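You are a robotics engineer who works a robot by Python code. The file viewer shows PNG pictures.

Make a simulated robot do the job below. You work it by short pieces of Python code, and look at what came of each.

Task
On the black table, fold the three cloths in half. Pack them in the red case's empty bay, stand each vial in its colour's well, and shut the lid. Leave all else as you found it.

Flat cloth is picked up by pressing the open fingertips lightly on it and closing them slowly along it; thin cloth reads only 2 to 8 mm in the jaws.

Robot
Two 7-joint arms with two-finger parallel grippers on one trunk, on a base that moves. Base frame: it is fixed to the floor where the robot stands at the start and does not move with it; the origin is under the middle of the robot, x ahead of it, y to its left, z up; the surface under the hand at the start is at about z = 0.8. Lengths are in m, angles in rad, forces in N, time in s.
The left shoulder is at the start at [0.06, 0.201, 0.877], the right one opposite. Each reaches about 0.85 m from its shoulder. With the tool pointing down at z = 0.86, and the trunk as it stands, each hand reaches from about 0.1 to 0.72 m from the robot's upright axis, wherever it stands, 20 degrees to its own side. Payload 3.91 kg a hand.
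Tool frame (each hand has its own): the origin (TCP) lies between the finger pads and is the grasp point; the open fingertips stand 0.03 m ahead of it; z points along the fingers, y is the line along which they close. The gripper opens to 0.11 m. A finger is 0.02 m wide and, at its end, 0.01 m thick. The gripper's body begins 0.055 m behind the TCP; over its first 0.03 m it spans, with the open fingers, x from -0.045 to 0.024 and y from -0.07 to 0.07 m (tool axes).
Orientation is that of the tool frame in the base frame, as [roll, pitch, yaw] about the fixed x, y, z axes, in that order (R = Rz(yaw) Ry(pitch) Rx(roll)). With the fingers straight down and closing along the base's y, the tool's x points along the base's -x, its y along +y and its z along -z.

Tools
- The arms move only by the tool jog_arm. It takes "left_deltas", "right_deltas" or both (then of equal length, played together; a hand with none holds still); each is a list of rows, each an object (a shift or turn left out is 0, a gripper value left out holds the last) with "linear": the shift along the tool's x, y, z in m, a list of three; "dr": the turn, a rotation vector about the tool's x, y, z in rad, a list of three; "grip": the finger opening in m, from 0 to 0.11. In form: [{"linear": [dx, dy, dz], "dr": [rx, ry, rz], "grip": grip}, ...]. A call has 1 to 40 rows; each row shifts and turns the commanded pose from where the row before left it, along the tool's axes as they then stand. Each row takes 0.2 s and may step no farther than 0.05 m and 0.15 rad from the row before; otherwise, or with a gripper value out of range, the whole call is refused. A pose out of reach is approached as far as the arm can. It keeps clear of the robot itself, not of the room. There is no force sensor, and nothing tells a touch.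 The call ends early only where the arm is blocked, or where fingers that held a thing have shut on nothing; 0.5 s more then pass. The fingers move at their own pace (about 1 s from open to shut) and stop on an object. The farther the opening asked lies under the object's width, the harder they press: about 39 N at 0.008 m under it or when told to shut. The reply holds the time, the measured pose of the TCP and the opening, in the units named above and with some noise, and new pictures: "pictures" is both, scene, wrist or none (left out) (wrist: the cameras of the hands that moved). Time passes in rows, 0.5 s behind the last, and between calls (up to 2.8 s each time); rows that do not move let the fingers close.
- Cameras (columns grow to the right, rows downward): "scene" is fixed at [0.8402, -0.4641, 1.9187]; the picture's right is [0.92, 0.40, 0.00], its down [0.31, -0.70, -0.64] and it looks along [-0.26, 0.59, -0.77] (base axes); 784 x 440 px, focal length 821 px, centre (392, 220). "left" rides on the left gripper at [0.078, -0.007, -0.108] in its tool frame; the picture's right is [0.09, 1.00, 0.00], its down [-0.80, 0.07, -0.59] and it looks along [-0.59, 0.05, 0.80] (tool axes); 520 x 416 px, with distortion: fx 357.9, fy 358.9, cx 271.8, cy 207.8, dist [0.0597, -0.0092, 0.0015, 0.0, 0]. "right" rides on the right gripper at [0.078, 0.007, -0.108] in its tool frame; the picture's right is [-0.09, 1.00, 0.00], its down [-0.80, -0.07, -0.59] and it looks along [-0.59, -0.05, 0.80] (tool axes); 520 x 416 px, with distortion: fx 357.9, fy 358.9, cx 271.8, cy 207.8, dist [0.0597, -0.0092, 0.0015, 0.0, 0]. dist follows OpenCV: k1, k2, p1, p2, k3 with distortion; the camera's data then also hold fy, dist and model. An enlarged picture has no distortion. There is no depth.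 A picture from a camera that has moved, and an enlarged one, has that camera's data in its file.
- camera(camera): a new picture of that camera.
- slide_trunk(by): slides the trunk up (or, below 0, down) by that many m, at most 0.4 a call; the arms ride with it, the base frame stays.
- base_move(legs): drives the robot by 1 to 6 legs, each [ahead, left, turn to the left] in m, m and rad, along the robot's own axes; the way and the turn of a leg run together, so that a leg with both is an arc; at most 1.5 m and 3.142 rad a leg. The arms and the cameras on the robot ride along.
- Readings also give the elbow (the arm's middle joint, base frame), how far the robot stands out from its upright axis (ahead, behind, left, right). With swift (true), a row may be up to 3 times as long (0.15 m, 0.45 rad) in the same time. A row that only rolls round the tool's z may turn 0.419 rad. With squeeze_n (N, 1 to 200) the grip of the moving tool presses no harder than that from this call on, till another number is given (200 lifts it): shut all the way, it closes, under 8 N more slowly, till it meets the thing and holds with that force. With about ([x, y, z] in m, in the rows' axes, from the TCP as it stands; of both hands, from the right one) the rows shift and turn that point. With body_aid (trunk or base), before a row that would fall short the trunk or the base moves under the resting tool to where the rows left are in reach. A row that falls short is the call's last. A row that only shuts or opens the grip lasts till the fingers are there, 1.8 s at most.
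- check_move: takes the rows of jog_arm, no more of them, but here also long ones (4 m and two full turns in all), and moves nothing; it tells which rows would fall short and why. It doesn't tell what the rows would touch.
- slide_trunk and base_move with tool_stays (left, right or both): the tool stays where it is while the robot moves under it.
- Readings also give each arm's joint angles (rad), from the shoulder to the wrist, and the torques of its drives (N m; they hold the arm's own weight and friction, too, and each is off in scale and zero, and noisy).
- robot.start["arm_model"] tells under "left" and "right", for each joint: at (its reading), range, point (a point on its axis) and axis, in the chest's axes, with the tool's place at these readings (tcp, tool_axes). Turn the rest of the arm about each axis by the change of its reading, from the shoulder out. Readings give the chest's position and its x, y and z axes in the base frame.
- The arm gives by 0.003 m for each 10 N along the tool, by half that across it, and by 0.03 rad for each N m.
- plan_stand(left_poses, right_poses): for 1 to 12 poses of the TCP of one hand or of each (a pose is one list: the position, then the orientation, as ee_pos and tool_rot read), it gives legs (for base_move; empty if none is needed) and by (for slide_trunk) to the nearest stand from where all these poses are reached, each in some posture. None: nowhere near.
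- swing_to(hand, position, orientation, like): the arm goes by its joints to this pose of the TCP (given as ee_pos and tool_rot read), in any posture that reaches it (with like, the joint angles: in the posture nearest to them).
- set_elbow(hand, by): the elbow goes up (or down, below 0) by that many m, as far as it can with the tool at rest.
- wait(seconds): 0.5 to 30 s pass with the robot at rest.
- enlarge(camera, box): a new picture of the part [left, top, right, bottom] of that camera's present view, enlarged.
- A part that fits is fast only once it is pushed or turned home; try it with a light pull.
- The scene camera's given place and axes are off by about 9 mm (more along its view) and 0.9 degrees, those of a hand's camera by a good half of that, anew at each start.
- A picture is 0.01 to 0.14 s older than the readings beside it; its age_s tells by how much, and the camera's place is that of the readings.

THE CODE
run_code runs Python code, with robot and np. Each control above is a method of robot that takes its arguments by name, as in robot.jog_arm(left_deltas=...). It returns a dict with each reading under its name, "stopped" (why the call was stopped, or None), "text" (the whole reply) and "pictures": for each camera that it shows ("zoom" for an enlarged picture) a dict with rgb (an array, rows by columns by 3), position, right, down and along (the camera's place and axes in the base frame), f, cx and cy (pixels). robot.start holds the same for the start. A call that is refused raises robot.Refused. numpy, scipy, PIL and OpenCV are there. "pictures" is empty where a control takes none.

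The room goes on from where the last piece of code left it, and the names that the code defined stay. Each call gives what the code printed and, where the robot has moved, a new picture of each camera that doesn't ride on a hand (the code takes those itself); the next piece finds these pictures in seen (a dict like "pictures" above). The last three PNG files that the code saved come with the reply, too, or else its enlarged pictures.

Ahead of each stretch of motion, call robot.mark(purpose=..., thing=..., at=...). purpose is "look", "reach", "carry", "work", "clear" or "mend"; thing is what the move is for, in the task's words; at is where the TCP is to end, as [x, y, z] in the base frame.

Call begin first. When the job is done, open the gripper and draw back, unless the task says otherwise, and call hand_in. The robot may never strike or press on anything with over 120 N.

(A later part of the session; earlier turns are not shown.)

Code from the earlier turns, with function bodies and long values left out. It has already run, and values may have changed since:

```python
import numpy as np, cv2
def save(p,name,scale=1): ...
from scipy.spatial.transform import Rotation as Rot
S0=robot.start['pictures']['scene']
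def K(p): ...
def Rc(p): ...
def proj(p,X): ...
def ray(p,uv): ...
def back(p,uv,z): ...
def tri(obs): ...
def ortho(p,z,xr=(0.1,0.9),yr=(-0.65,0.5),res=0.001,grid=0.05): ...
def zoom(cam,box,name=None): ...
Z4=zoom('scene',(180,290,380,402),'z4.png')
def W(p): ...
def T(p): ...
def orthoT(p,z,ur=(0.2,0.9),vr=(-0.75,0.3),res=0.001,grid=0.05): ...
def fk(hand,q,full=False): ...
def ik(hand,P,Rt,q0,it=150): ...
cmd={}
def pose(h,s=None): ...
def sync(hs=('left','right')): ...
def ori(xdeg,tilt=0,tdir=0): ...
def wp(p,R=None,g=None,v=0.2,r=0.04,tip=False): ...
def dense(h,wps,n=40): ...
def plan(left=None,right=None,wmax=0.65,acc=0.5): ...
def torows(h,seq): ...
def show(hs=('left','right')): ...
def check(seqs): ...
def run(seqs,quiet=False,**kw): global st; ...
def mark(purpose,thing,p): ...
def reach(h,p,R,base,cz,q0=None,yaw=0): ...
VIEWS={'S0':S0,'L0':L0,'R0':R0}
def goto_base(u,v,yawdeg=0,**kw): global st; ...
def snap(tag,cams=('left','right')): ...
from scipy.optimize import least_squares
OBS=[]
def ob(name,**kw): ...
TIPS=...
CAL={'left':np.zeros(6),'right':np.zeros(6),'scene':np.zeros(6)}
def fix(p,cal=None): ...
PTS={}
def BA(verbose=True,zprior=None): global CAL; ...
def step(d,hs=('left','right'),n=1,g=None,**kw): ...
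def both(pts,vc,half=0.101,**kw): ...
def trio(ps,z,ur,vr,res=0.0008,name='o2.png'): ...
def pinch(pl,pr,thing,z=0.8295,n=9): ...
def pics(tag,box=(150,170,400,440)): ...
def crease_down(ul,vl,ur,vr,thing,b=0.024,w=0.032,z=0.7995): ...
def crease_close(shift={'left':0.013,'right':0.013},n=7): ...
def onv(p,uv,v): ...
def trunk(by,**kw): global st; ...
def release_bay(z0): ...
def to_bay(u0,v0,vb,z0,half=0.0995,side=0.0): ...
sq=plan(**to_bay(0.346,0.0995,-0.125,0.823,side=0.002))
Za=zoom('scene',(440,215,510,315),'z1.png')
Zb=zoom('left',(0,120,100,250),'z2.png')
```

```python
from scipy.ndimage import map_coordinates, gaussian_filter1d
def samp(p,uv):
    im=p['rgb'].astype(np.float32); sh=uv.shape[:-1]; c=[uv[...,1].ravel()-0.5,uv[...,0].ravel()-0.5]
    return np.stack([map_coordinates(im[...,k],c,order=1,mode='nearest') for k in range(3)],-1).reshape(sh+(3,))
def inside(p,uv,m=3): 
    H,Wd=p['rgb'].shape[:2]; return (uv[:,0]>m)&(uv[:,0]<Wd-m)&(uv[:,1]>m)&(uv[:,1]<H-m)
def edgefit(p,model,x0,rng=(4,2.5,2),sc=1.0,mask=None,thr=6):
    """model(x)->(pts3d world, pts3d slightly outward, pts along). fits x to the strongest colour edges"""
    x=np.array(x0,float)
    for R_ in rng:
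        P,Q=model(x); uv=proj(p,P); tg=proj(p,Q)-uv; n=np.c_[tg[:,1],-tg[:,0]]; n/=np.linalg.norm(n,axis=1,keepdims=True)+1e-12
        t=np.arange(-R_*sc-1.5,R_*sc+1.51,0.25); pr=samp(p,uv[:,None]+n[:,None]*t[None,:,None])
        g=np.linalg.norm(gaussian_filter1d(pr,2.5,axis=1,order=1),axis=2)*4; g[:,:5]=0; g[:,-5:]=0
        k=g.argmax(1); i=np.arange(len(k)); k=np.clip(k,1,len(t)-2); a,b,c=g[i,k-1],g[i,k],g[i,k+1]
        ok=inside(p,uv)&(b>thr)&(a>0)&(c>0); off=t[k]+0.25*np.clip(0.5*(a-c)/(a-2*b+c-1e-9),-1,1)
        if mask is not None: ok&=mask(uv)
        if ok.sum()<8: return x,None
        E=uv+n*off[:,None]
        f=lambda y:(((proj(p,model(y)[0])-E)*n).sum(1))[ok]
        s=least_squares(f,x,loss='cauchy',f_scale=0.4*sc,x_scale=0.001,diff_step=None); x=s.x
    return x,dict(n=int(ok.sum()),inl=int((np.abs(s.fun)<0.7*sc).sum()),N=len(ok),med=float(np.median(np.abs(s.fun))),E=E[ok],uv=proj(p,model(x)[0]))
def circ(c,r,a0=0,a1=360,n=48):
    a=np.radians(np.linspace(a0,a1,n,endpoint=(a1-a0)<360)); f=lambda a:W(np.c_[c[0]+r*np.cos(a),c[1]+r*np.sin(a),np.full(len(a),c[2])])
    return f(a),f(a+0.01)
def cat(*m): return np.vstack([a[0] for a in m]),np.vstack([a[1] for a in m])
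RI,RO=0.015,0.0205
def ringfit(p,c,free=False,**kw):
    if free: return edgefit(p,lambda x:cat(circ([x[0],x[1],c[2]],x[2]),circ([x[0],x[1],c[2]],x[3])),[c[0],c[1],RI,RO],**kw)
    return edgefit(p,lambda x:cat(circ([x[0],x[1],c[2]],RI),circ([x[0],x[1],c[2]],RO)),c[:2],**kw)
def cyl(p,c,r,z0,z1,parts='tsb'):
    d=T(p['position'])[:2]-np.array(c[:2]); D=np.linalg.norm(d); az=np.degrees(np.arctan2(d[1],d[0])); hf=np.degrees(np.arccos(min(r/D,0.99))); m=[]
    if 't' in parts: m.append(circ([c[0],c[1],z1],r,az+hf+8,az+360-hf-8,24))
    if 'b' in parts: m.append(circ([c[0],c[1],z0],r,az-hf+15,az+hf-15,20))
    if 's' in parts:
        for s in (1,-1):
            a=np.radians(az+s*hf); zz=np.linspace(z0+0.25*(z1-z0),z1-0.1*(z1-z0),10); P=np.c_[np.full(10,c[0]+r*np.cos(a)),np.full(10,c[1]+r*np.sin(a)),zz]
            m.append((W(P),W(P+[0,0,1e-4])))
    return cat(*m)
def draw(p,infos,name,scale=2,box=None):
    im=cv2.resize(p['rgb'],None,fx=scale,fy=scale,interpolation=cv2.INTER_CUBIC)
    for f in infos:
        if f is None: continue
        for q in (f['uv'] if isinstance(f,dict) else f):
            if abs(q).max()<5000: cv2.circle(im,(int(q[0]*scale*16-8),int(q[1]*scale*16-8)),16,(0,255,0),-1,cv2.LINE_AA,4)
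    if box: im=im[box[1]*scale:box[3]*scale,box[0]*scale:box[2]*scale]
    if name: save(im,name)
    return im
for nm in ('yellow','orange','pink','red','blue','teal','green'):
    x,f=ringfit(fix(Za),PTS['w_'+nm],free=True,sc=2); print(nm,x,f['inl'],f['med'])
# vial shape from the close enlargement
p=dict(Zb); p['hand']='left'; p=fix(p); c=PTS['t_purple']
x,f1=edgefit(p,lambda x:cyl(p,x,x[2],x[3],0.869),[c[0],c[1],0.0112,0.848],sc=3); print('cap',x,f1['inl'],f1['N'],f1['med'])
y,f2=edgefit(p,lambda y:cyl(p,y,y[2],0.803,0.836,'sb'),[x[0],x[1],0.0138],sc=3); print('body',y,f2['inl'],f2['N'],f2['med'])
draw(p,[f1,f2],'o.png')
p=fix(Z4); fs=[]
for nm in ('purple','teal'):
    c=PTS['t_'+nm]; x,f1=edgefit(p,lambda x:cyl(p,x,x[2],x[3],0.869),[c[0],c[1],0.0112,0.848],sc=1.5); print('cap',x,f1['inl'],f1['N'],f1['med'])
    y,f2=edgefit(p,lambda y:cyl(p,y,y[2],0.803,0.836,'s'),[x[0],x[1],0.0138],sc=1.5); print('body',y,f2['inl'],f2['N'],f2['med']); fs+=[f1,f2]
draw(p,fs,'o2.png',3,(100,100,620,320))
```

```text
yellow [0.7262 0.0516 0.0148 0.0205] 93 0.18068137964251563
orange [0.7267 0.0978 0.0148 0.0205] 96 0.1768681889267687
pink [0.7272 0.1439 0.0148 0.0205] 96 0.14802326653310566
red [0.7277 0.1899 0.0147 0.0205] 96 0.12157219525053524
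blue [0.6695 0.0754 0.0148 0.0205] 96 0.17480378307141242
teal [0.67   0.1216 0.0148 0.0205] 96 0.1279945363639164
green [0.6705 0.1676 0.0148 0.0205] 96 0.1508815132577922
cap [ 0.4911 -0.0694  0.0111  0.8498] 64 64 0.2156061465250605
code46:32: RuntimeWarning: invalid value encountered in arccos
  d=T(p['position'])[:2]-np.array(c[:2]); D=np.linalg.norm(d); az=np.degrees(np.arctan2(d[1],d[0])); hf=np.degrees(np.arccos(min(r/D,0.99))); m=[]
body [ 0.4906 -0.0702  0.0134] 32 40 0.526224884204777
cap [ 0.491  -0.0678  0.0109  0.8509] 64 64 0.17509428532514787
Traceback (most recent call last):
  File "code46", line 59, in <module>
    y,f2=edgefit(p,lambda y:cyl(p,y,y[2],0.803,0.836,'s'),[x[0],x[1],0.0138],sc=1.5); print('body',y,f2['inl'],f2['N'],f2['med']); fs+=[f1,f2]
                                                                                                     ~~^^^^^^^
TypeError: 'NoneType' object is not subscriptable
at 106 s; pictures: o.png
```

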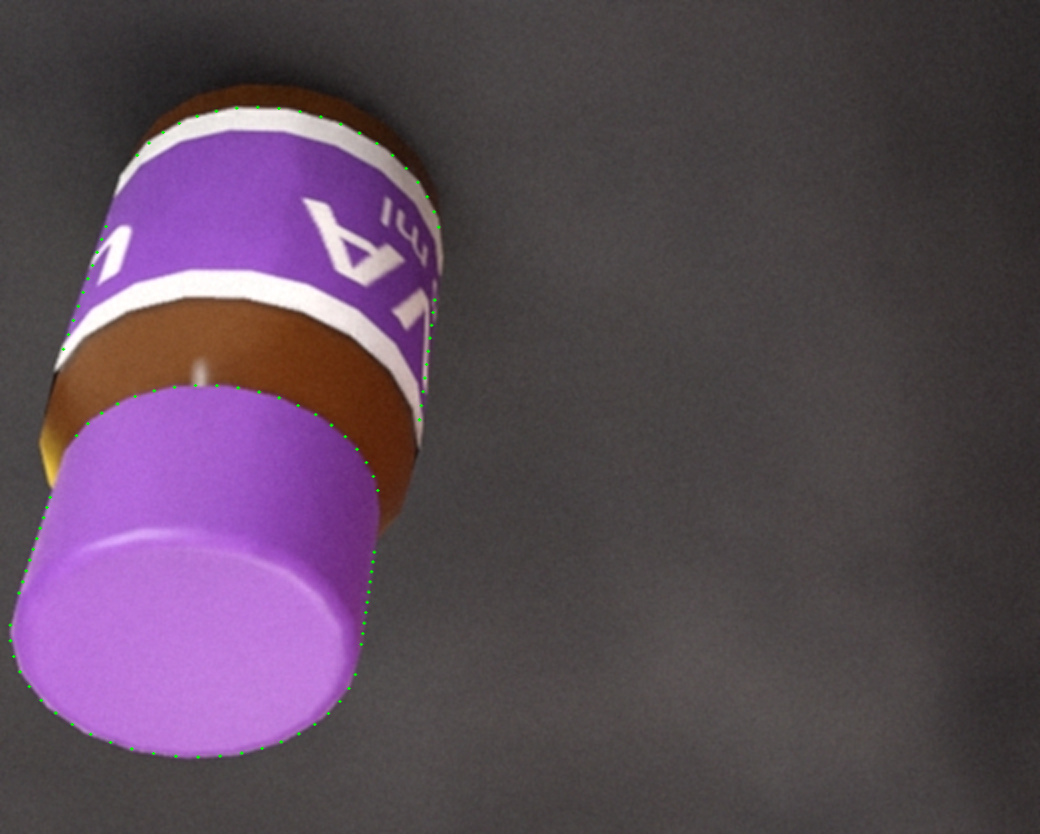

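```python
RI=0.0148; RCAP=0.011; HCAP=0.0188
def capfit(p,c,sc=1.0,parts='tsb',**kw): return edgefit(p,lambda x:cyl(p,x,RCAP,c[2]-HCAP,c[2],parts),c[:2],sc=sc,**kw)
VIEWS['Za']=Za; Zb['hand']='left'; Zb['tcp']=pose('left'); VIEWS['Lzb']=Zb
for nm,k,uv in [('brown','R19',(28.3,217.0)),('red','R19',(60.3,266.0)),('pink','R19',(114.7,270.7)),('blue','R19',(6.3,279.0)),('green','R1',(167,270.5))]:
    PTS['t_'+nm]=T(back(fix(VIEWS[k]),uv,0.869))
def collect(keys,names,minfrac=0.6):
    out=[]
    for k in keys:
        p=fix(VIEWS[k]); sc=max(1.0,p['f']/(500 if 'hand' in p else 1800))
        for n in names:
            c=PTS[n]; uv=proj(p,W(c))
            if not inside(p,uv,0)[0]: continue
            if 'hand' in p and p['f']<400 and uv[0,1]>300: continue
            try: x,f=(ringfit(p,c,sc=sc,rng=(2.5,1.5,1.5)) if n[0]=='w' else capfit(p,c,sc=sc,rng=(3,2,1.5)))
            except Exception as e: continue
            if f and f['inl']>=minfrac*f['N'] and np.linalg.norm(x-c[:2])<0.005 and f['med']<0.35*sc:
                out.append((n,k,proj(p,W([x[0],x[1],c[2]]))[0],x,f['inl']/f['N']))
    return out
names=[n for n in PTS if n[0] in 'wt']
keys=[k for k in VIEWS if k[0] in 'LR']+['Z1','Z4','Za','Z29']
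got=collect(keys,names)
for n in names: print(n,PTS[n][:2],[(g[1],np.round((g[3]-PTS[n][:2])*1000,1).tolist(),round(g[4],2)) for g in got if g[0]==n])
```

```text
t_grey [ 0.6105 -0.3119] [('R0', [0.3, -0.7], 0.94), ('R1', [0.5, -0.6], 0.86), ('L20', [0.5, -1.4], 0.91), ('R20', [1.3, 1.2], 0.95)]
t_purple [ 0.4907 -0.0674] [('L0', [1.4, -1.6], 0.95), ('R0', [1.0, -0.0], 0.98), ('R1', [0.9, 0.0], 0.95), ('R2', [1.1, 1.6], 1.0), ('L8', [1.4, -1.2], 0.98), ('L23', [0.5, -1.5], 0.78), ('L27', [0.6, -1.7], 0.72), ('L31', [0.5, -1.6], 0.69), ('Lzb', [0.5, -1.6], 0.83), ('Z4', [0.2, -0.2], 0.94), ('Z29', [0.1, 0.0], 0.92)]
t_teal [ 0.3362 -0.0611] [('Z4', [0.1, -0.3], 0.75), ('Z29', [0.2, -0.1], 1.0)]
t_white [ 0.5574 -0.3867] [('R0', [1.3, -1.0], 1.0), ('R1', [1.5, -1.3], 1.0), ('L19', [1.7, -1.4], 0.92), ('L20', [0.8, -0.8], 0.73)]
w_blue [0.6693 0.0754] [('Z1', [0.2, -0.1], 1.0), ('Za', [0.2, -0.0], 1.0), ('Z29', [0.2, -0.1], 0.98)]
w_brown [0.6129 0.1449] [('L0', [0.9, 0.1], 0.93), ('L5', [0.8, -0.4], 0.99), ('R5', [-0.1, 1.8], 0.65), ('R7', [0.7, 2.0], 0.89), ('Z1', [0.4, 0.3], 1.0), ('Za', [0.3, 0.4], 0.69), ('Z29', [0.5, 0.4], 0.98)]
w_green [0.6702 0.1677] [('L0', [0.7, -0.2], 0.92), ('Z1', [0.3, -0.1], 1.0), ('Za', [0.3, -0.0], 1.0), ('Z29', [0.3, -0.1], 0.98)]
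w_grey [0.6124 0.0531] [('L0', [0.9, -0.3], 0.96), ('R5', [0.2, 1.9], 1.0), ('L7', [0.4, -0.2], 0.83), ('Z1', [-0.1, -0.0], 0.96), ('Z29', [-0.1, -0.0], 0.97)]
w_orange [0.7264 0.0983] [('L0', [1.3, -0.1], 0.88), ('Z1', [0.3, -0.4], 1.0), ('Za', [0.3, -0.4], 1.0), ('Z29', [0.4, -0.4], 0.97)]
w_pink [0.7269 0.1442] [('Z1', [0.3, -0.3], 1.0), ('Za', [0.3, -0.3], 1.0), ('Z29', [0.3, -0.3], 1.0)]
w_purple [0.6132 0.1911] [('L0', [0.9, -0.2], 0.94), ('Z1', [0.5, 0.2], 1.0), ('Za', [0.5, 0.2], 0.99), ('Z29', [0.6, 0.2], 0.98)]
w_red [0.7275 0.1896] [('Z1', [0.2, 0.3], 1.0), ('Za', [0.2, 0.3], 1.0), ('Z29', [0.2, 0.2], 0.99)]
w_teal [0.6699 0.1214] [('R5', [-0.1, 2.0], 1.0), ('Z1', [0.1, 0.2], 1.0), ('Za', [0.1, 0.2], 1.0), ('Z29', [0.1, 0.2], 0.99)]
w_white [0.6123 0.0997] [('L1', [1.4, -0.3], 0.75), ('R1', [0.6, -0.4], 0.77), ('R2', [0.3, 1.1], 0.96), ('L5', [0.7, -1.2], 1.0), ('R5', [0.3, 1.0], 1.0), ('R7', [1.2, 1.3], 0.92), ('Z1', [0.5, -0.6], 1.0), ('Za', [0.5, -0.6], 0.61), ('Z29', [0.6, -0.6], 1.0)]
w_yellow [0.7262 0.0521] [('Z1', [0.0, -0.5], 0.97), ('Za', [0.0, -0.5], 0.97), ('Z29', [0.0, -0.4], 0.98)]
t_brown [ 0.6771 -0.4606] [('R19', [0.2, 0.6], 0.75)]
t_red [ 0.6748 -0.3869] [('R19', [0.9, 0.6], 0.89), ('L20', [0.7, -2.6], 1.0)]
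t_pink [ 0.6075 -0.3822] [('R0', [-0.1, -2.2], 1.0), ('R19', [-0.4, 0.1], 0.97), ('L20', [-0.1, -2.9], 1.0)]
t_blue [ 0.7607 -0.36  ] [('R19', [0.4, 1.0], 0.66)]
t_green [ 0.7077 -0.3233] [('R1', [-0.4, 0.1], 0.88)]
at 106 s; pictures: none, as the robot has not moved
```

```python
OBS=[o for o in OBS if o[0][0]=='c']+[(g[0],g[1],g[2]) for g in got if g[1] not in ('Za','Z29')]
from scipy.sparse import lil_matrix
VC={}
def fix(p,cal=None,vc=None):
    cal=cal or CAL; c=cal[p.get('hand','scene')]; M=Rc(p)
    if vc is not None: c=c+vc
    q=dict(p); q['position']=np.array(p['position'])+c[:3]@M
    q['right'],q['down'],q['along']=Rot.from_rotvec(c[3:]).as_matrix()@M
    return q
ZG={}
def BA(verbose=True):
    global CAL
    names=sorted(set(o[0] for o in OBS)); groups=['c','t','w']; vs=sorted(set(o[1] for o in OBS)); hv=[k for k in vs if 'hand' in VIEWS[k]]
    X0=np.array([W(PTS[n]) for n in names]); nh=len(hv); i0=24+6*nh
    x0=np.r_[CAL['left'],CAL['right'],CAL['scene'],0.009,0.03,0.0,[np.mean([x[2] for x,n in zip(X0,names) if n[0]==g]) for g in groups],np.zeros(6*nh),X0.ravel()]
    OO={k:(np.array([names.index(n) for n,kk,uv in OBS if kk==k]),np.array([uv for n,kk,uv in OBS if kk==k]),np.array([n[0]=='c' for n,kk,uv in OBS if kk==k])) for k in vs}
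    gi=np.array([groups.index(n[0]) for n in names]); memo={}
    def view(k,x):
        c=x[{'left':slice(0,6),'right':slice(6,12),'scene':slice(12,18)}[VIEWS[k].get('hand','scene')]]; v=x[24+6*hv.index(k):30+6*hv.index(k)] if k in hv else np.zeros(6)
        key=(k,(c+v).tobytes())
        if key not in memo: memo[key]=fix(VIEWS[k],{VIEWS[k].get('hand','scene'):c+v})
        return memo[key]
    def res(x,det=False):
        X=x[i0:].reshape(-1,3); r=[]; D=[]
        for k in vs:
            p=view(k,x); ii,uv,man=OO[k]; e=proj(p,X[ii])-uv; sg=(0.3*p['f']/358 if 'hand' in p else 0.12*p['f']/821)*np.where(man,2.2,1)[:,None]
            r.append((e/sg).ravel())
            if det: D+=[(names[i],k,np.round(ee,1)) for i,ee in zip(ii,e/sg)]
        if det: return D
        for k,y,uv in TIPS:
            P,R=VIEWS[k]['tcp']; r.append((proj(fix(VIEWS[k],{'left':x[:6],'right':x[6:12]}),P+R@np.array([x[18],y+np.sign(y)*x[20],x[19]]))[0]-np.array(uv)/2)/0.8)
        r.append((X[:,2]-x[21+gi])/0.0003); r.append([(x[21]-0.8013)/0.0006])
        r.append(x[:18]/np.array([.003]*3+[.006]*3+[.003]*3+[.006]*3+[.008]*3+[.01]*3)); r.append([(x[18]-0.009)/0.002,(x[19]-0.03)/0.001,x[20]/0.001])
        r.append(x[24:i0]/np.tile([.0005]*3+[.0018]*3,nh))
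        return np.concatenate(r)
    s=least_squares(res,x0,loss='soft_l1',f_scale=2.0,x_scale=0.001,max_nfev=12); x=s.x
    CAL={'left':x[:6],'right':x[6:12],'scene':x[12:18]}; sd=np.sqrt(np.diag(np.linalg.inv(s.jac.T@s.jac)))
    for n,p in zip(names,x[i0:].reshape(-1,3)): PTS[n]=T(p)
    ZG.update(dict(zip(groups,x[21:24])))
    if verbose:
        print('rms',np.sqrt(np.mean(s.fun**2))); print(CAL,sd[:6]); print('tip',x[18:21]); print(ZG,sd[21:24])
        for n,d in zip(names,sd[i0:].reshape(-1,3)):
            if n[0]!='c': print(n,PTS[n],d)
        print([d for d in res(x,True) if np.abs(d[2]).max()>2])
import time; t0=time.time(); BA(); print(time.time()-t0)
print([robot.camera(camera='left')['pictures']['left']['position'] for _ in range(3)])
# bay floor height from the lettering
for z in (0.802,0.804,0.806):
    print(z,T(back(fix(VIEWS['L21']),(170/1.5,262/1.5),z)))
save(np.vstack([np.hstack([orthoT(fix(VIEWS[k]),z,(0.63,0.70),(-0.18,-0.07),0.0003,0.02) for k in ('L21','R21','R1','S0')]) for z in (0.802,0.806)]),'o.png')
```

```text
rms 0.36952801859626716
{'left': array([-0.0032, -0.0002,  0.0026,  0.0054, -0.0017, -0.0021]), 'right': array([ 0.0013, -0.0013,  0.0029, -0.0064,  0.0012, -0.0001]), 'scene': array([-0.0052,  0.0099,  0.0139, -0.002 , -0.008 , -0.0047])} [0.0004 0.0007 0.0006 0.0021 0.0017 0.0013]
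tip [0.0098 0.0299 0.0007]
{'c': np.float64(0.8025145807928371), 't': np.float64(0.8696052844534267), 'w': np.float64(0.831217030548871)} [0.0008 0.0008 0.0008]
t_blue [ 0.7603 -0.3608  0.8696] [0.0011 0.0014 0.0009]
t_brown [ 0.6764 -0.4616  0.8696] [0.0009 0.001  0.0009]
t_green [ 0.7066 -0.3229  0.8696] [0.001  0.0007 0.0009]
t_grey [ 0.6105 -0.3123  0.8696] [0.0006 0.0005 0.0009]
t_pink [ 0.6066 -0.3838  0.8697] [0.0007 0.0006 0.0009]
t_purple [ 0.4913 -0.0673  0.8696] [0.0003 0.0003 0.0008]
t_red [ 0.6747 -0.3882  0.8697] [0.0008 0.0007 0.0009]
t_teal [ 0.3367 -0.0614  0.8696] [0.0005 0.0005 0.0009]
t_white [ 0.5582 -0.3873  0.8696] [0.0006 0.0006 0.0009]
w_blue [0.6697 0.0759 0.8312] [0.0005 0.0006 0.0009]
w_brown [0.6134 0.1456 0.8312] [0.0005 0.0004 0.0008]
w_green [0.6705 0.1682 0.8312] [0.0006 0.0006 0.0009]
w_grey [0.6126 0.0536 0.8312] [0.0004 0.0004 0.0008]
w_orange [0.7269 0.0985 0.8311] [0.0006 0.0006 0.0009]
w_pink [0.7273 0.1445 0.8312] [0.0006 0.0007 0.0009]
w_purple [0.6138 0.1917 0.8313] [0.0005 0.0005 0.0009]
w_red [0.7277 0.1905 0.8312] [0.0007 0.0007 0.0009]
w_teal [0.6701 0.122  0.8312] [0.0005 0.0005 0.0009]
w_white [0.613  0.0996 0.8312] [0.0004 0.0004 0.0008]
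w_yellow [0.7264 0.0523 0.8312] [0.0006 0.0006 0.0009]
[]
2.972623348236084
[array([0.5042, 0.2157, 1.0381]), array([0.5042, 0.2157, 1.0381]), array([0.5042, 0.2157, 1.0381])]
0.802 [ 0.6713 -0.0901  0.802 ]
0.804 [ 0.6713 -0.0889  0.804 ]
0.806 [ 0.6713 -0.0877  0.806 ]
at 106 s; pictures: o.png
```

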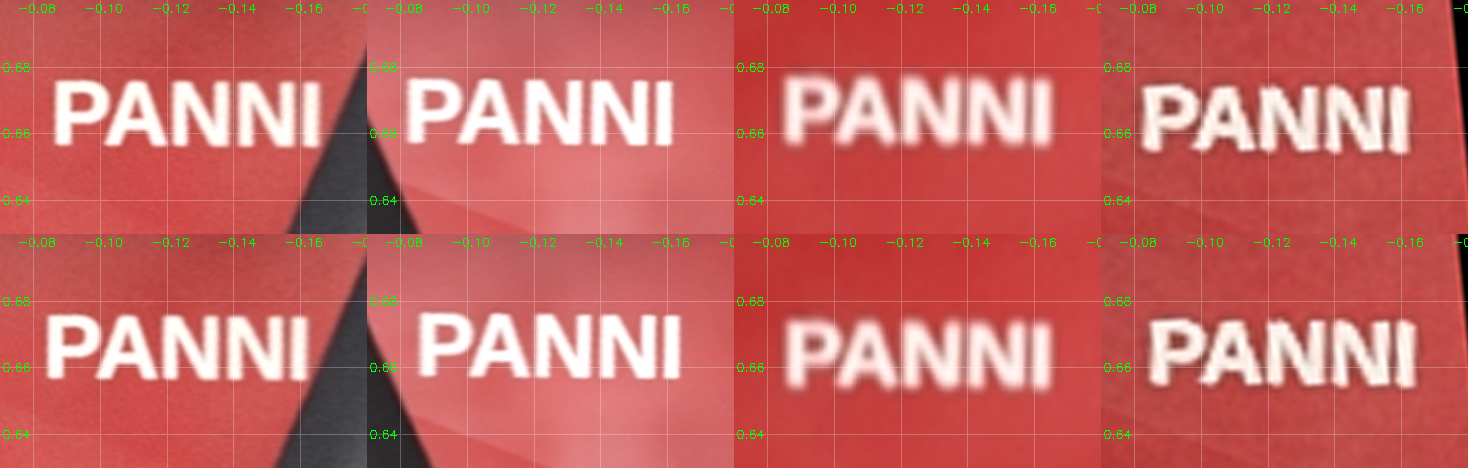

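```python
TILT=22; OV=ori(180,TILT); ZT=0.8535; FW=0.003
def tipw(c,z,g=None,v=0.2,r=0.03,R=None): return wp([c[0]+FW,c[1],z],OV if R is None else R,g,v=v,r=r,tip=True)
c=PTS['t_purple']
sq=plan(left=[tipw([0.515,-0.06],0.925,0.04,R=ori(160,TILT),r=0.03),tipw(c,0.895,0.04,v=0.12)],right=[wp([0.36,-0.31,1.0],ori(-90,3),v=0.2),wp([0.33,-0.32,1.01],ori(-90,0),v=0.2)])
print(len(sq['left']),check(sq))
mark('reach','purple vial',[c[0]-0.008,c[1],0.881])
run(sq)
def lz(box):
    p=zoom('left',box); p['hand']='left'; p['tcp']=pose('left'); return p
p,=snap('40',('left',)); q=fix(p)
x,f=capfit(q,c); print(x-c[:2],f['inl'],f['med']); draw(q,[f],'o.png')
```

```text
14 every row is in reach
left T [ 0.4828 -0.0667  0.9223] err mm [-0.3  0.7 -0.5] rot [-0.001  0.004  0.007] open 0.0395 q [-0.721, 0.574, -0.227, 1.777, -0.567, 0.712, 0.892] tq [-4.29, -11.26, 1.23, -5.89, -0.24, -0.18, -0.03]
right T [ 0.3299 -0.3187  1.0105] err mm [-0.1  1.3  0.5] rot [-0.002 -0.002  0.   ] open 0.0318 q [-0.08, -0.063, 0.134, 1.972, -0.347, 1.319, -1.251] tq [-2.49, -3.69, 2.43, -7.11, 0.03, 0.03, -0.07]
t 109.2 stopped None chest [ 0.002  -0.0942  0.9763]
[ 0.0017 -0.    ] 49 0.3602009995677233
at 109 s; pictures: scene, o.png
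```

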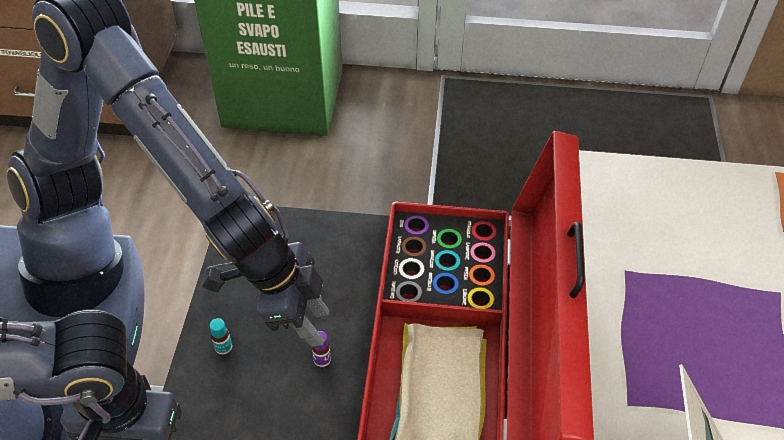

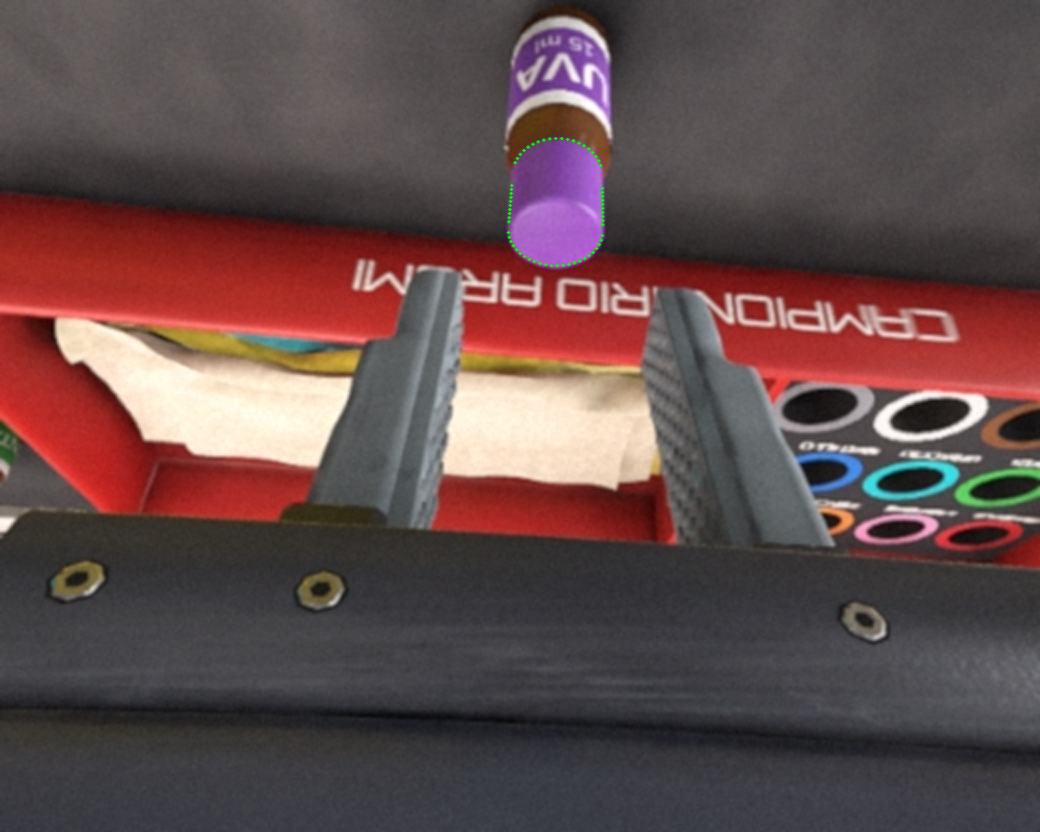

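```python
def addviews(keys,names,**kw):
    g=collect(keys,names,**kw)
    for n,k,uv,x,fr in g: OBS.append((n,k,uv))
    print([(n,k,np.round((x-PTS[n][:2])*1000,1).tolist(),round(fr,2)) for n,k,uv,x,fr in g])
def collect(keys,names,minfrac=0.6,rng=(3.5,2,1.5),med=0.45):
    out=[]
    for k in keys:
        p=fix(VIEWS[k]); sc=max(1.0,p['f']/(500 if 'hand' in p else 1800))
        for n in names:
            c=PTS[n]; uv=proj(p,W(c))
            if not inside(p,uv,0)[0]: continue
            if 'hand' in p and p['f']<400 and uv[0,1]>300: continue
            try: x,f=(ringfit(p,c,sc=sc,rng=(2.5,1.5,1.5)) if n[0]=='w' else capfit(p,c,sc=sc,rng=rng))
            except Exception as e: continue
            if f and f['inl']>=minfrac*f['N'] and np.linalg.norm(x-c[:2])<0.006 and f['med']<med*sc:
                out.append((n,k,proj(p,W([x[0],x[1],c[2]]))[0],x,f['inl']/f['N']))
    return out
VIEWS['L40a']=lz((230,0,330,140)); VIEWS['L40b']=lz((380,180,520,290))
addviews(['L40a','L40b'],[n for n in PTS if n[0]=='w']+['t_purple'])
BA()
q=fix(VIEWS['L40a']); c=PTS['t_purple']
x,f1=edgefit(q,lambda x:cyl(q,x,x[2],x[3],c[2]),[c[0],c[1],0.011,0.8505],sc=2); print('cap',x,f1['inl'],f1['N'],f1['med'])
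draw(q,[f1,proj(q,circ([c[0],c[1],0.8005],0.0133)[0])],'o.png')
```

```text
[('t_purple', 'L40a', [1.6, -0.1], 0.81), ('w_green', 'L40b', [1.6, -0.4], 0.78), ('w_grey', 'L40b', [1.8, -0.2], 0.85), ('w_pink', 'L40b', [1.3, -0.4], 0.96), ('w_red', 'L40b', [1.2, -0.6], 0.95), ('w_teal', 'L40b', [1.7, -0.2], 0.98), ('w_white', 'L40b', [1.7, -0.1], 0.95)]
rms 0.3335656594920581
{'left': array([-0.0032, -0.0008,  0.0023,  0.0076, -0.0025, -0.0015]), 'right': array([ 0.0011, -0.0017,  0.0026, -0.0049,  0.0009, -0.001 ]), 'scene': array([-0.0041,  0.0034,  0.0102,  0.0026, -0.0076, -0.0038])} [0.0004 0.0006 0.0006 0.0019 0.0016 0.0013]
tip [0.0102 0.0297 0.0007]
{'c': np.float64(0.801968944194729), 't': np.float64(0.8697642474809019), 'w': np.float64(0.8311104375373515)} [0.0006 0.0007 0.0007]
t_blue [ 0.7603 -0.3616  0.8698] [0.0011 0.0014 0.0008]
t_brown [ 0.6763 -0.4623  0.8698] [0.0009 0.001  0.0008]
t_green [ 0.707  -0.3232  0.8698] [0.001  0.0007 0.0008]
t_grey [ 0.6106 -0.3124  0.8698] [0.0006 0.0005 0.0008]
t_pink [ 0.6069 -0.3842  0.8698] [0.0007 0.0006 0.0007]
t_purple [ 0.4916 -0.0672  0.8697] [0.0003 0.0003 0.0007]
t_red [ 0.675  -0.3886  0.8698] [0.0008 0.0007 0.0008]
t_teal [ 0.3365 -0.0614  0.8698] [0.0005 0.0005 0.0008]
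t_white [ 0.5583 -0.3874  0.8697] [0.0006 0.0005 0.0008]
w_blue [0.6706 0.0764 0.8311] [0.0005 0.0005 0.0008]
w_brown [0.614  0.146  0.8312] [0.0004 0.0004 0.0007]
w_green [0.6713 0.1686 0.8311] [0.0005 0.0005 0.0007]
w_grey [0.6133 0.0539 0.8312] [0.0004 0.0004 0.0007]
w_orange [0.7279 0.099  0.8311] [0.0005 0.0005 0.0007]
w_pink [0.7283 0.145  0.8311] [0.0006 0.0006 0.0007]
w_purple [0.6144 0.1921 0.8311] [0.0005 0.0005 0.0007]
w_red [0.7286 0.1911 0.8311] [0.0006 0.0006 0.0008]
w_teal [0.671  0.1224 0.8311] [0.0005 0.0005 0.0007]
w_white [0.6137 0.0999 0.8312] [0.0004 0.0004 0.0007]
w_yellow [0.7275 0.0528 0.8311] [0.0005 0.0006 0.0008]
[]
cap [ 0.4928 -0.0673  0.0111  0.8505] 64 64 0.20779141265034018
at 109 s; pictures: o.png
```

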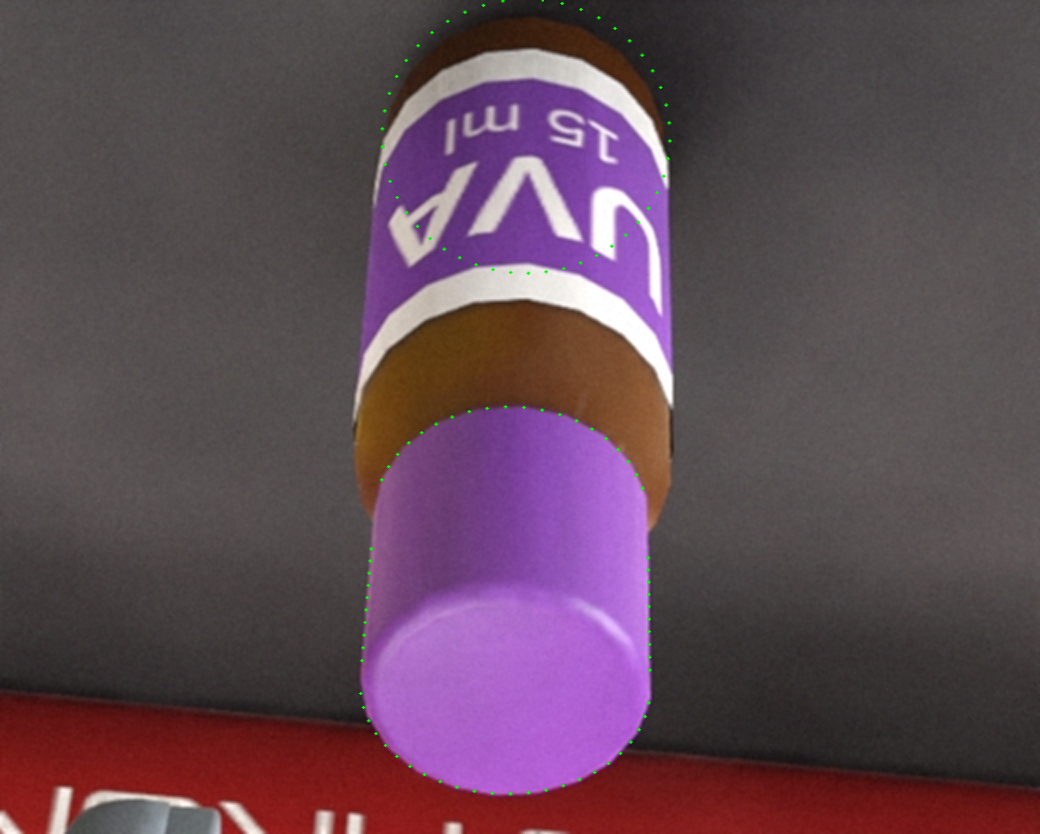

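```python
def arcfit(q,c,r,z,free,sc=2,span=65,**kw):
    d=T(q['position'])[:2]-np.array(c[:2]); az=np.degrees(np.arctan2(d[1],d[0]))
    if free=='zr': return edgefit(q,lambda y:circ([c[0],c[1],y[0]],y[1],az-span,az+span,40),[z,r],sc=sc,**kw)
    return edgefit(q,lambda y:circ([y[0],y[1],z],r,az-span,az+span,40),c[:2],sc=sc,**kw)
def onu(p,uv,u):
    o=T(p['position']); d=T(ray(p,uv)[0]); return o+d*(u-o[0])/d[0]
for uv in [(527/2,17/2),(527/2,49/2),(526/2,78/2),(518/2,264/2),(517/2,299/2)]: print(onu(q,uv,x[0]-0.0134))
y,f=arcfit(q,x,0.0134,0.8055,'zr',rng=(1.5,1,1)); print(y,f['inl'],f['med'])
y,f=arcfit(q,x,0.0134,0.8365,'zr',rng=(1.5,1,1)); print(y,f['inl'],f['med'])
def hold(n,g,**kw): return run({'left':[(cmd['left'][0],cmd['left'][1],g)]*n},**kw)
c=PTS['t_purple']+[0.0003,0,0]
sq=plan(left=[tipw(c,ZT,0.034,v=0.1)]); sq['left']+=[(sq['left'][-1][0],sq['left'][-1][1],0.0)]
mark('reach','purple vial',T(sq['left'][-1][0]))
run(sq,squeeze_n=12)
p,=snap('41',('left',)); VIEWS['L41a']=lz((210,30,350,210)); draw(p,[],'o.png'); save(VIEWS['L41a'],'o2.png',2)
```

```text
[ 0.4794 -0.0685  0.8014]
[ 0.4794 -0.0684  0.8063]
[ 0.4794 -0.0684  0.8106]
[ 0.4794 -0.0685  0.8363]
[ 0.4794 -0.0685  0.8407]
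[0.8062 0.0134] 40 0.2313782887446203
[0.8362 0.0133] 40 0.21874010088110904
left T [ 0.4836 -0.0667  0.8814] err mm [-0.   0.5  0.1] rot [-0.003  0.003 -0.001] open 0.0208 q [-0.714, 0.649, -0.258, 1.824, -0.604, 0.585, 0.939] tq [-4.1, -11.63, 1.32, -5.73, -0.12, -0.19, -0.06]
t 111.9 stopped None chest [ 0.0019 -0.0942  0.9763]
at 112 s; pictures: scene, o.png, o2.png
```

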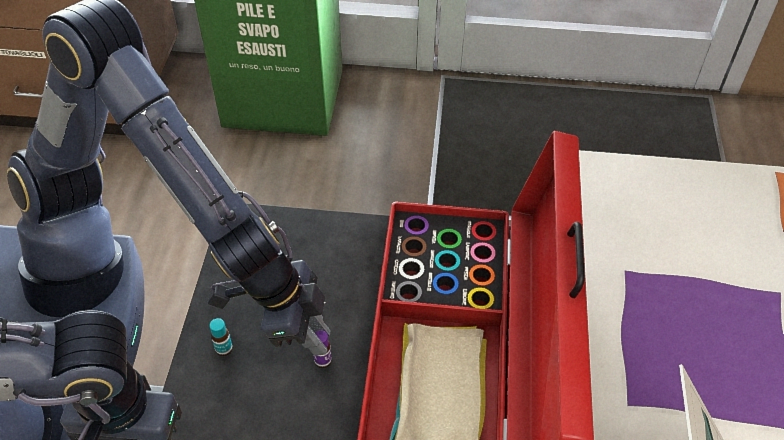

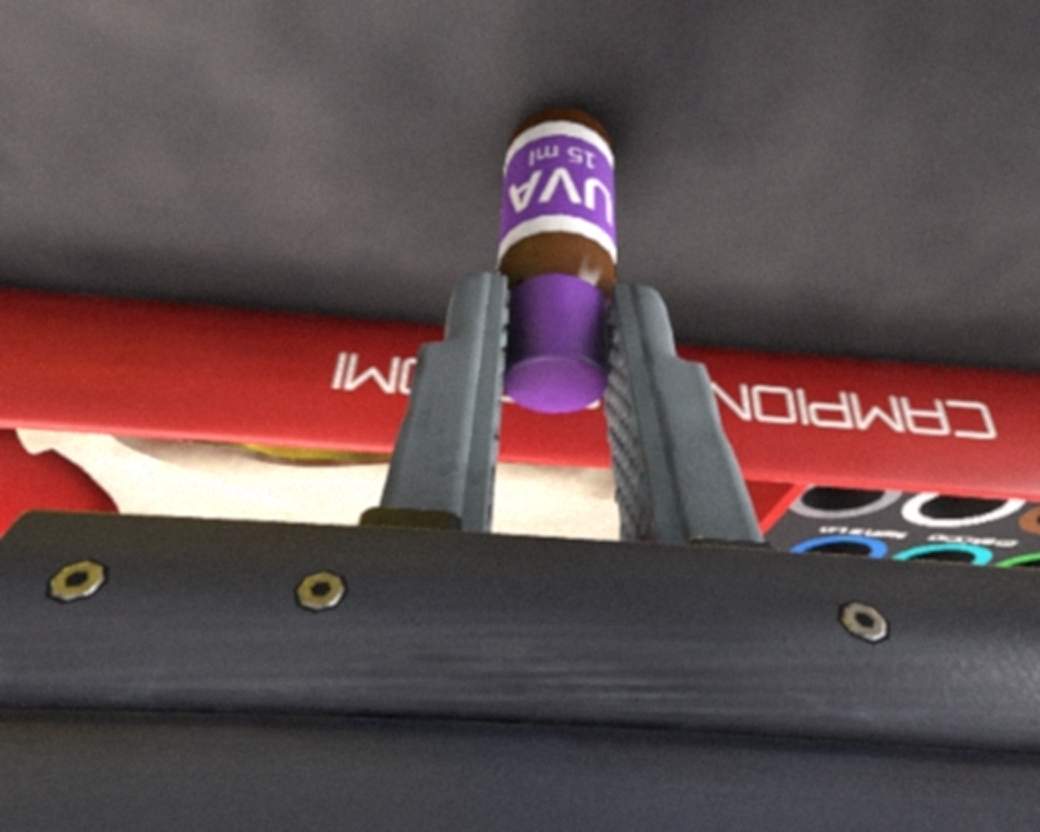

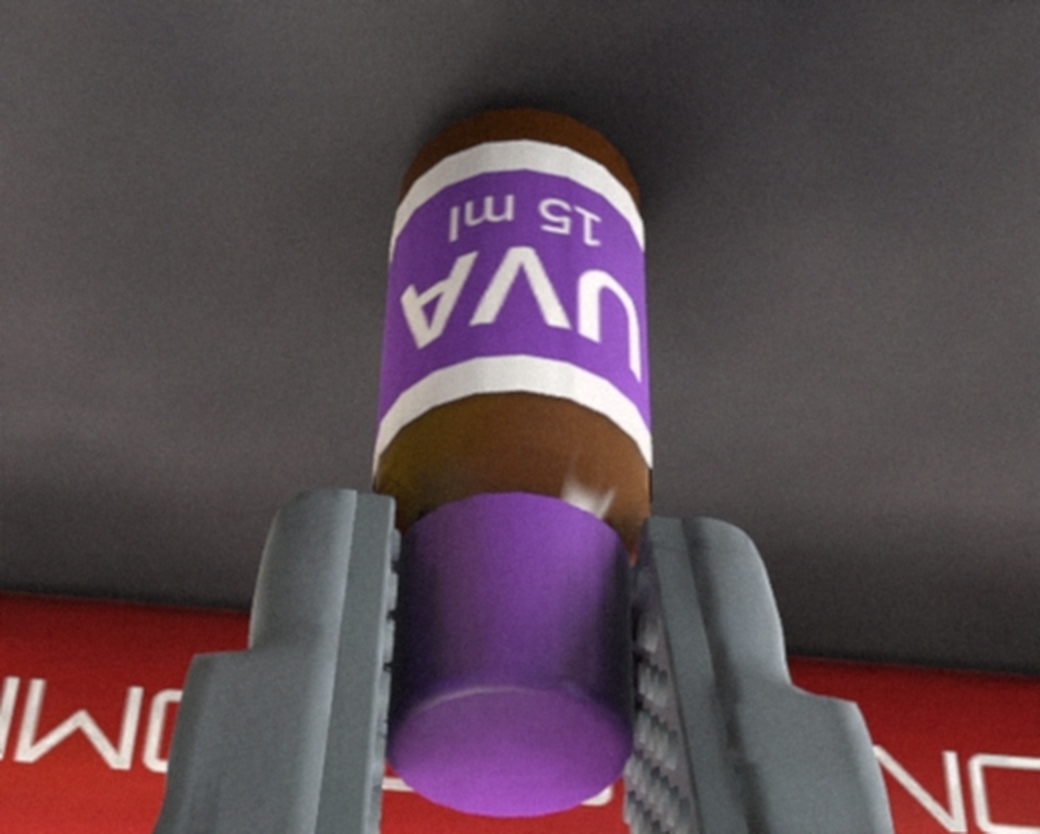

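```python
BAND=0.8062
def inhand(tag,c0=None):
    """foot of the held vial relative to the TCP, for the nominal tool attitude"""
    z=lz((210,30,350,210)); VIEWS['L'+tag]=z; P,R=z['tcp']; q=fix(z)
    tip=np.array([0.5,0,ZT]); Pn=W(tip)-OV[:,2]*0.03; M=OV@R.T
    q2=dict(q); q2['position']=Pn+M@(q['position']-P)
    for k in ('right','down','along'): q2[k]=M@q[k]
    c=np.array([0.5-FW,0,0.8697])
    xc,fc=edgefit(q2,lambda x:cyl(q2,x,RCAP,c[2]-0.0192,c[2],'tb'),c[:2],sc=2,rng=(5,2,1.5))
    xb,fb=arcfit(q2,xc,0.0134,BAND,'uv',rng=(2.5,1.5,1)); xm,fm=arcfit(q2,xc,0.0133,0.8362,'uv',rng=(2.5,1.5,1))
    print('in hand (mm): cap',np.round((xc-c[:2])*1e3,1),fc['inl'],'mid',np.round((xm-c[:2])*1e3,1),fm and fm['inl'],'foot',np.round((xb-c[:2])*1e3,1),fb and fb['inl'])
    return xb-c[:2],draw(q2,[fc,fb,fm],None,1)
off,im=inhand('41b')
ZH=ZT+0.038; ZC=0.94
def carry(c,w,off,thing):
    t=np.array(w[:2])-off; d=t-np.array(c[:2]); d/=np.linalg.norm(d)
    sq=plan(left=[tipw(c,ZC+0.004,v=0.14,r=0.03),tipw(t,ZC+0.004,v=0.22,r=0.03),tipw(t,ZH,v=0.09)])
    txt=check(sq); print(len(sq['left']),txt); assert 'every row' in txt
    mark('carry',thing,T(sq['left'][-1][0])-[0,0,0.033]); run(sq)
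def aim(tag,nm):
    off,im=inhand(tag+'h')
    z=lz((200,0,360,128)); VIEWS['L'+tag+'w']=z; q=fix(z); w=PTS['w_'+nm]; P,R=z['tcp']
    foot=T(P+R@OV.T@(W([-FW+off[0],off[1],BAND-ZT])+OV[:,2]*0.03))
    az=180
    x,f=edgefit(q,lambda x:cat(circ([x[0],x[1],w[2]],RO,az-100,az+100,40),circ([x[0],x[1],w[2]],RI,az-60,az+60,30)),w[:2],sc=2,rng=(3,1.5,1))
    print('ring',x,np.round((x-w[:2])*1e3,1),f['inl'],f['N'],'foot',foot,'to go (mm)',np.round((x-foot[:2])*1e3,1))
    save(np.hstack([im,draw(q,[f,proj(q,circ(foot,0.0134,110,250,20)[0])],None,1)[:im.shape[0]]]),'o.png',1.5)
    return x-foot[:2]
carry(c,PTS['w_purple'],off,'purple vial')
d=aim('42','purple')
```

```text
in hand (mm): cap [2.7 0.3] 24 mid [2.5 0.1] 40 foot [ 2.5 -0.1] 40
13 every row is in reach
left T [0.6036 0.1927 0.9191] err mm [-0.1  0.5 -0.2] rot [-0.005  0.003 -0.002] open 0.0208 q [-0.042, 0.578, -0.171, 1.426, -0.286, 0.742, 0.017] tq [-6.24, -14.6, 1.59, -5.97, -0.03, -0.48, -0.01]
t 115.6 stopped None chest [ 0.0023 -0.0936  0.9763]
in hand (mm): cap [2.5 0.2] 26 mid [2.3 0.1] 40 foot [ 2.3 -0. ] 40
ring [0.6145 0.1916] [ 0.1 -0.5] 70 70 foot [0.6139 0.1923 0.844 ] to go (mm) [ 0.6 -0.7]
at 116 s; pictures: scene, o.png
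```

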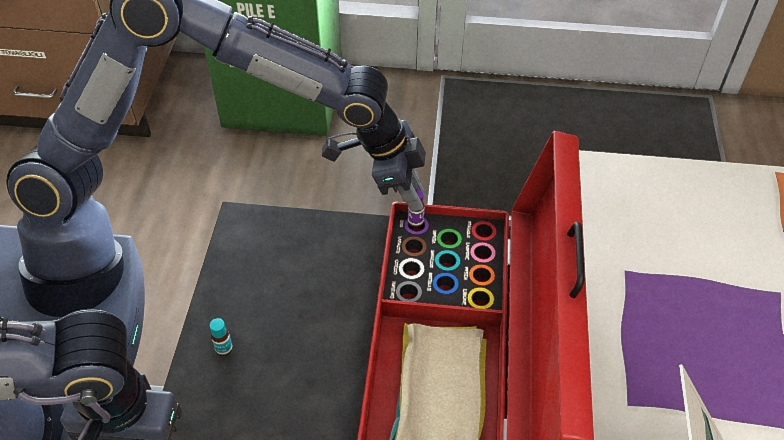

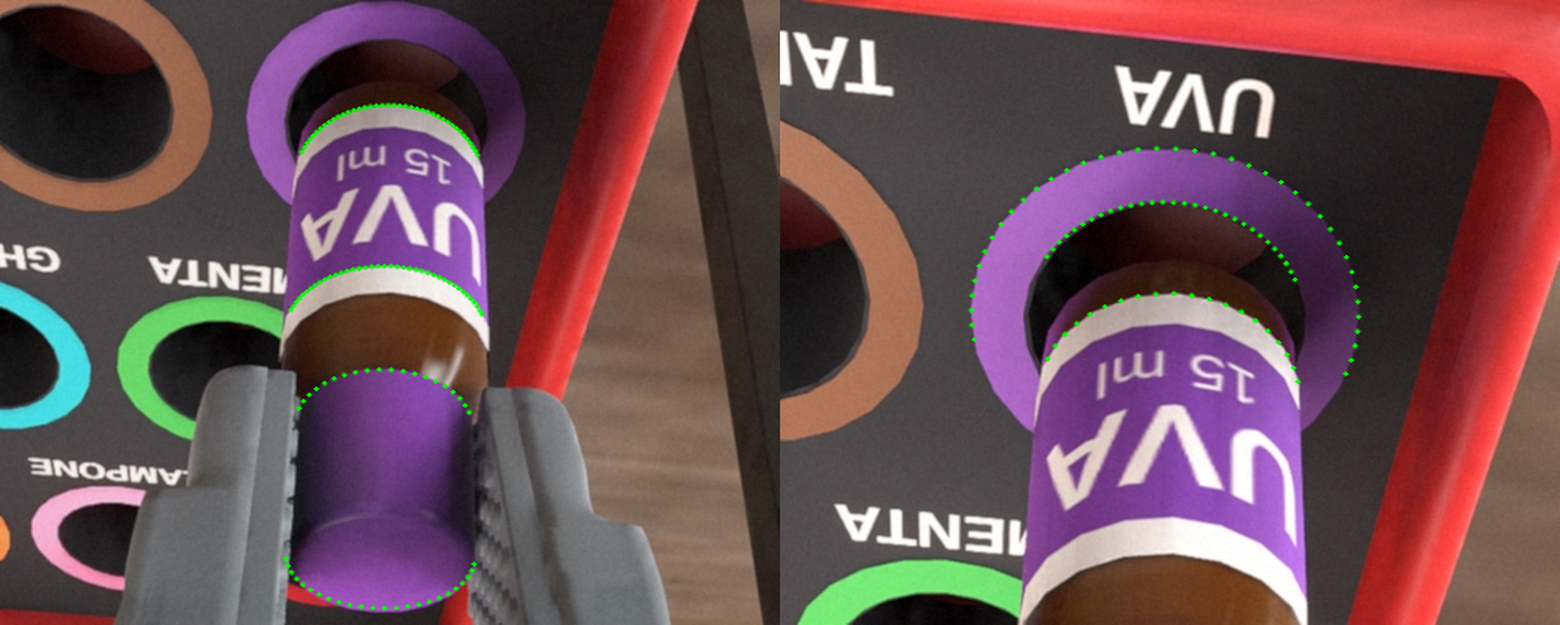

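```python
def side(nm,zoff=0.038):
    w=PTS['w_'+nm]; uv=proj(fix(S0),W(w))[0]; z=zoom('scene',(int(uv[0]-65),int(uv[1]-50),int(uv[0]+66),int(uv[1]+24))); q=fix(z)
    d=T(q['position'])[:2]-w[:2]; az=np.degrees(np.arctan2(d[1],d[0]))
    x,f=edgefit(q,lambda x:cat(circ([x[0],x[1],w[2]],RO,az-110,az+110,40),circ([x[0],x[1],w[2]],RI,az-50,az+50,20)),w[:2],sc=2)
    y,g=arcfit(q,w,0.0134,BAND+zoff,'uv',span=70,rng=(2,1.5,1))
    print('scene: ring',x,'foot',y,g['inl'],'to go',np.round((x-y)*1e3,1)); draw(q,[f,g],'o2.png',2)
side('purple')
```

```text
scene: ring [0.6144 0.1922] foot [0.6129 0.1938] 40 to go [ 1.6 -1.6]
at 116 s; pictures: o2.png
```

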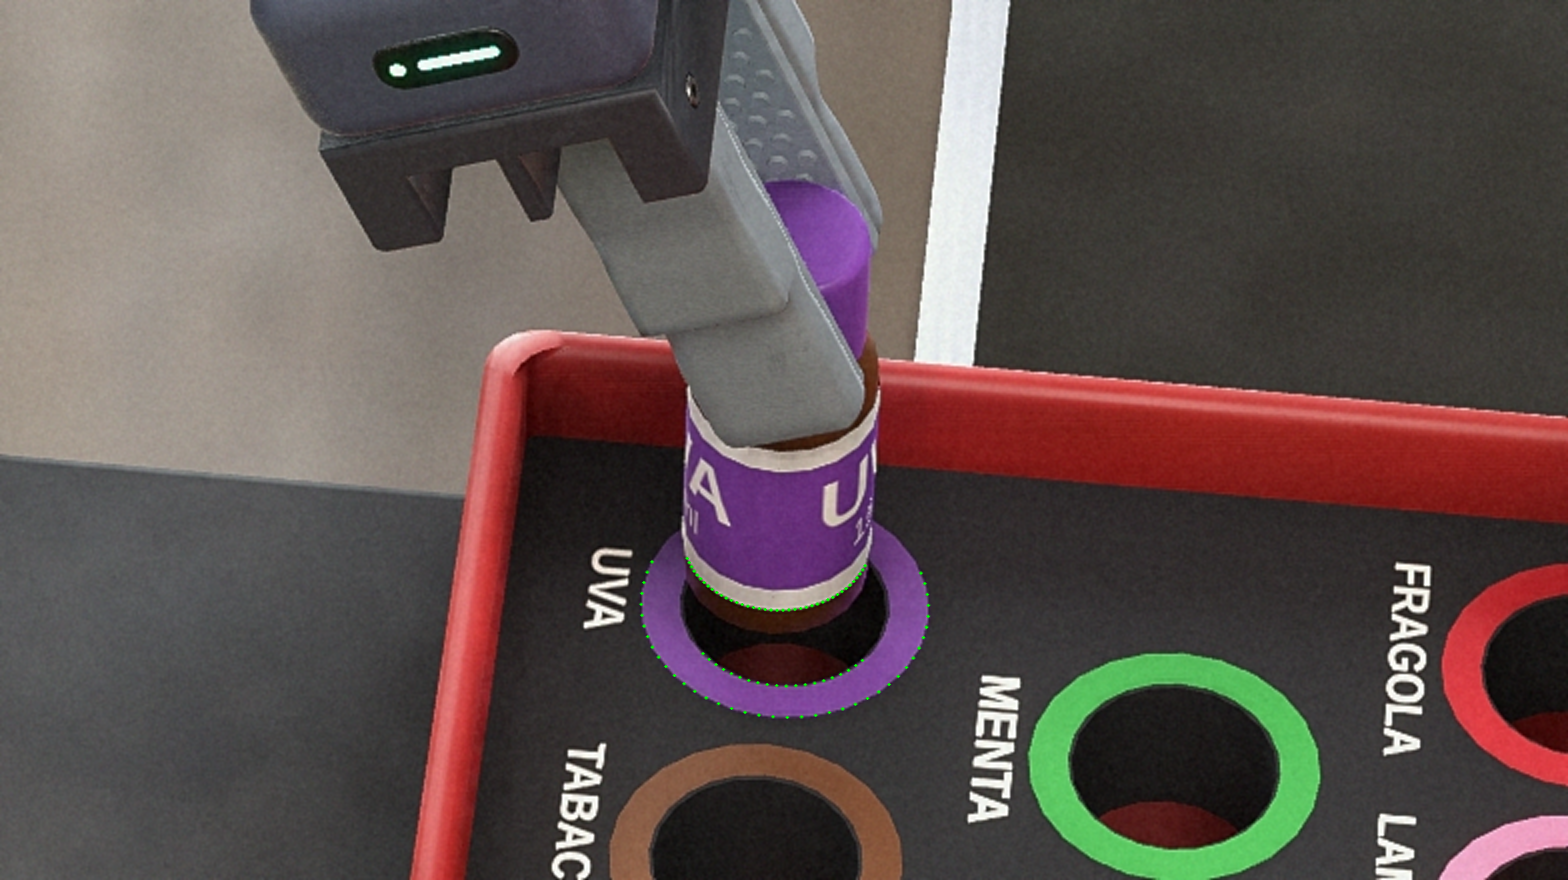

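```python
BAND=0.8072; ZS=ZT+0.0042
def tippos(): 
    P,R=cmd['left']; return T(P+R[:,2]*0.03)-[FW,0,0]
def insert(d):
    t=tippos()[:2]+d
    run(plan(left=[tipw(t,ZH-0.003,v=0.03,r=0.002),tipw(t,ZH-0.012,v=0.025,r=0),tipw(t,ZS,v=0.05)]))
insert(np.array([0.0015,-0.0008]))
p,=snap('43',('left',)); draw(p,[],'o.png')
```

```text
left T [0.6048 0.1922 0.8867] err mm [-0.4  0.8  1.2] rot [-0.003  0.002 -0.001] open 0.0208 q [-0.024, 0.625, -0.178, 1.459, -0.29, 0.656, 0.023] tq [-5.79, -14.03, 1.53, -4.98, 0.05, -0.26, 0.0]
t 117.1 stopped None chest [ 0.0021 -0.0937  0.9764]
at 117 s; pictures: scene, o.png
```

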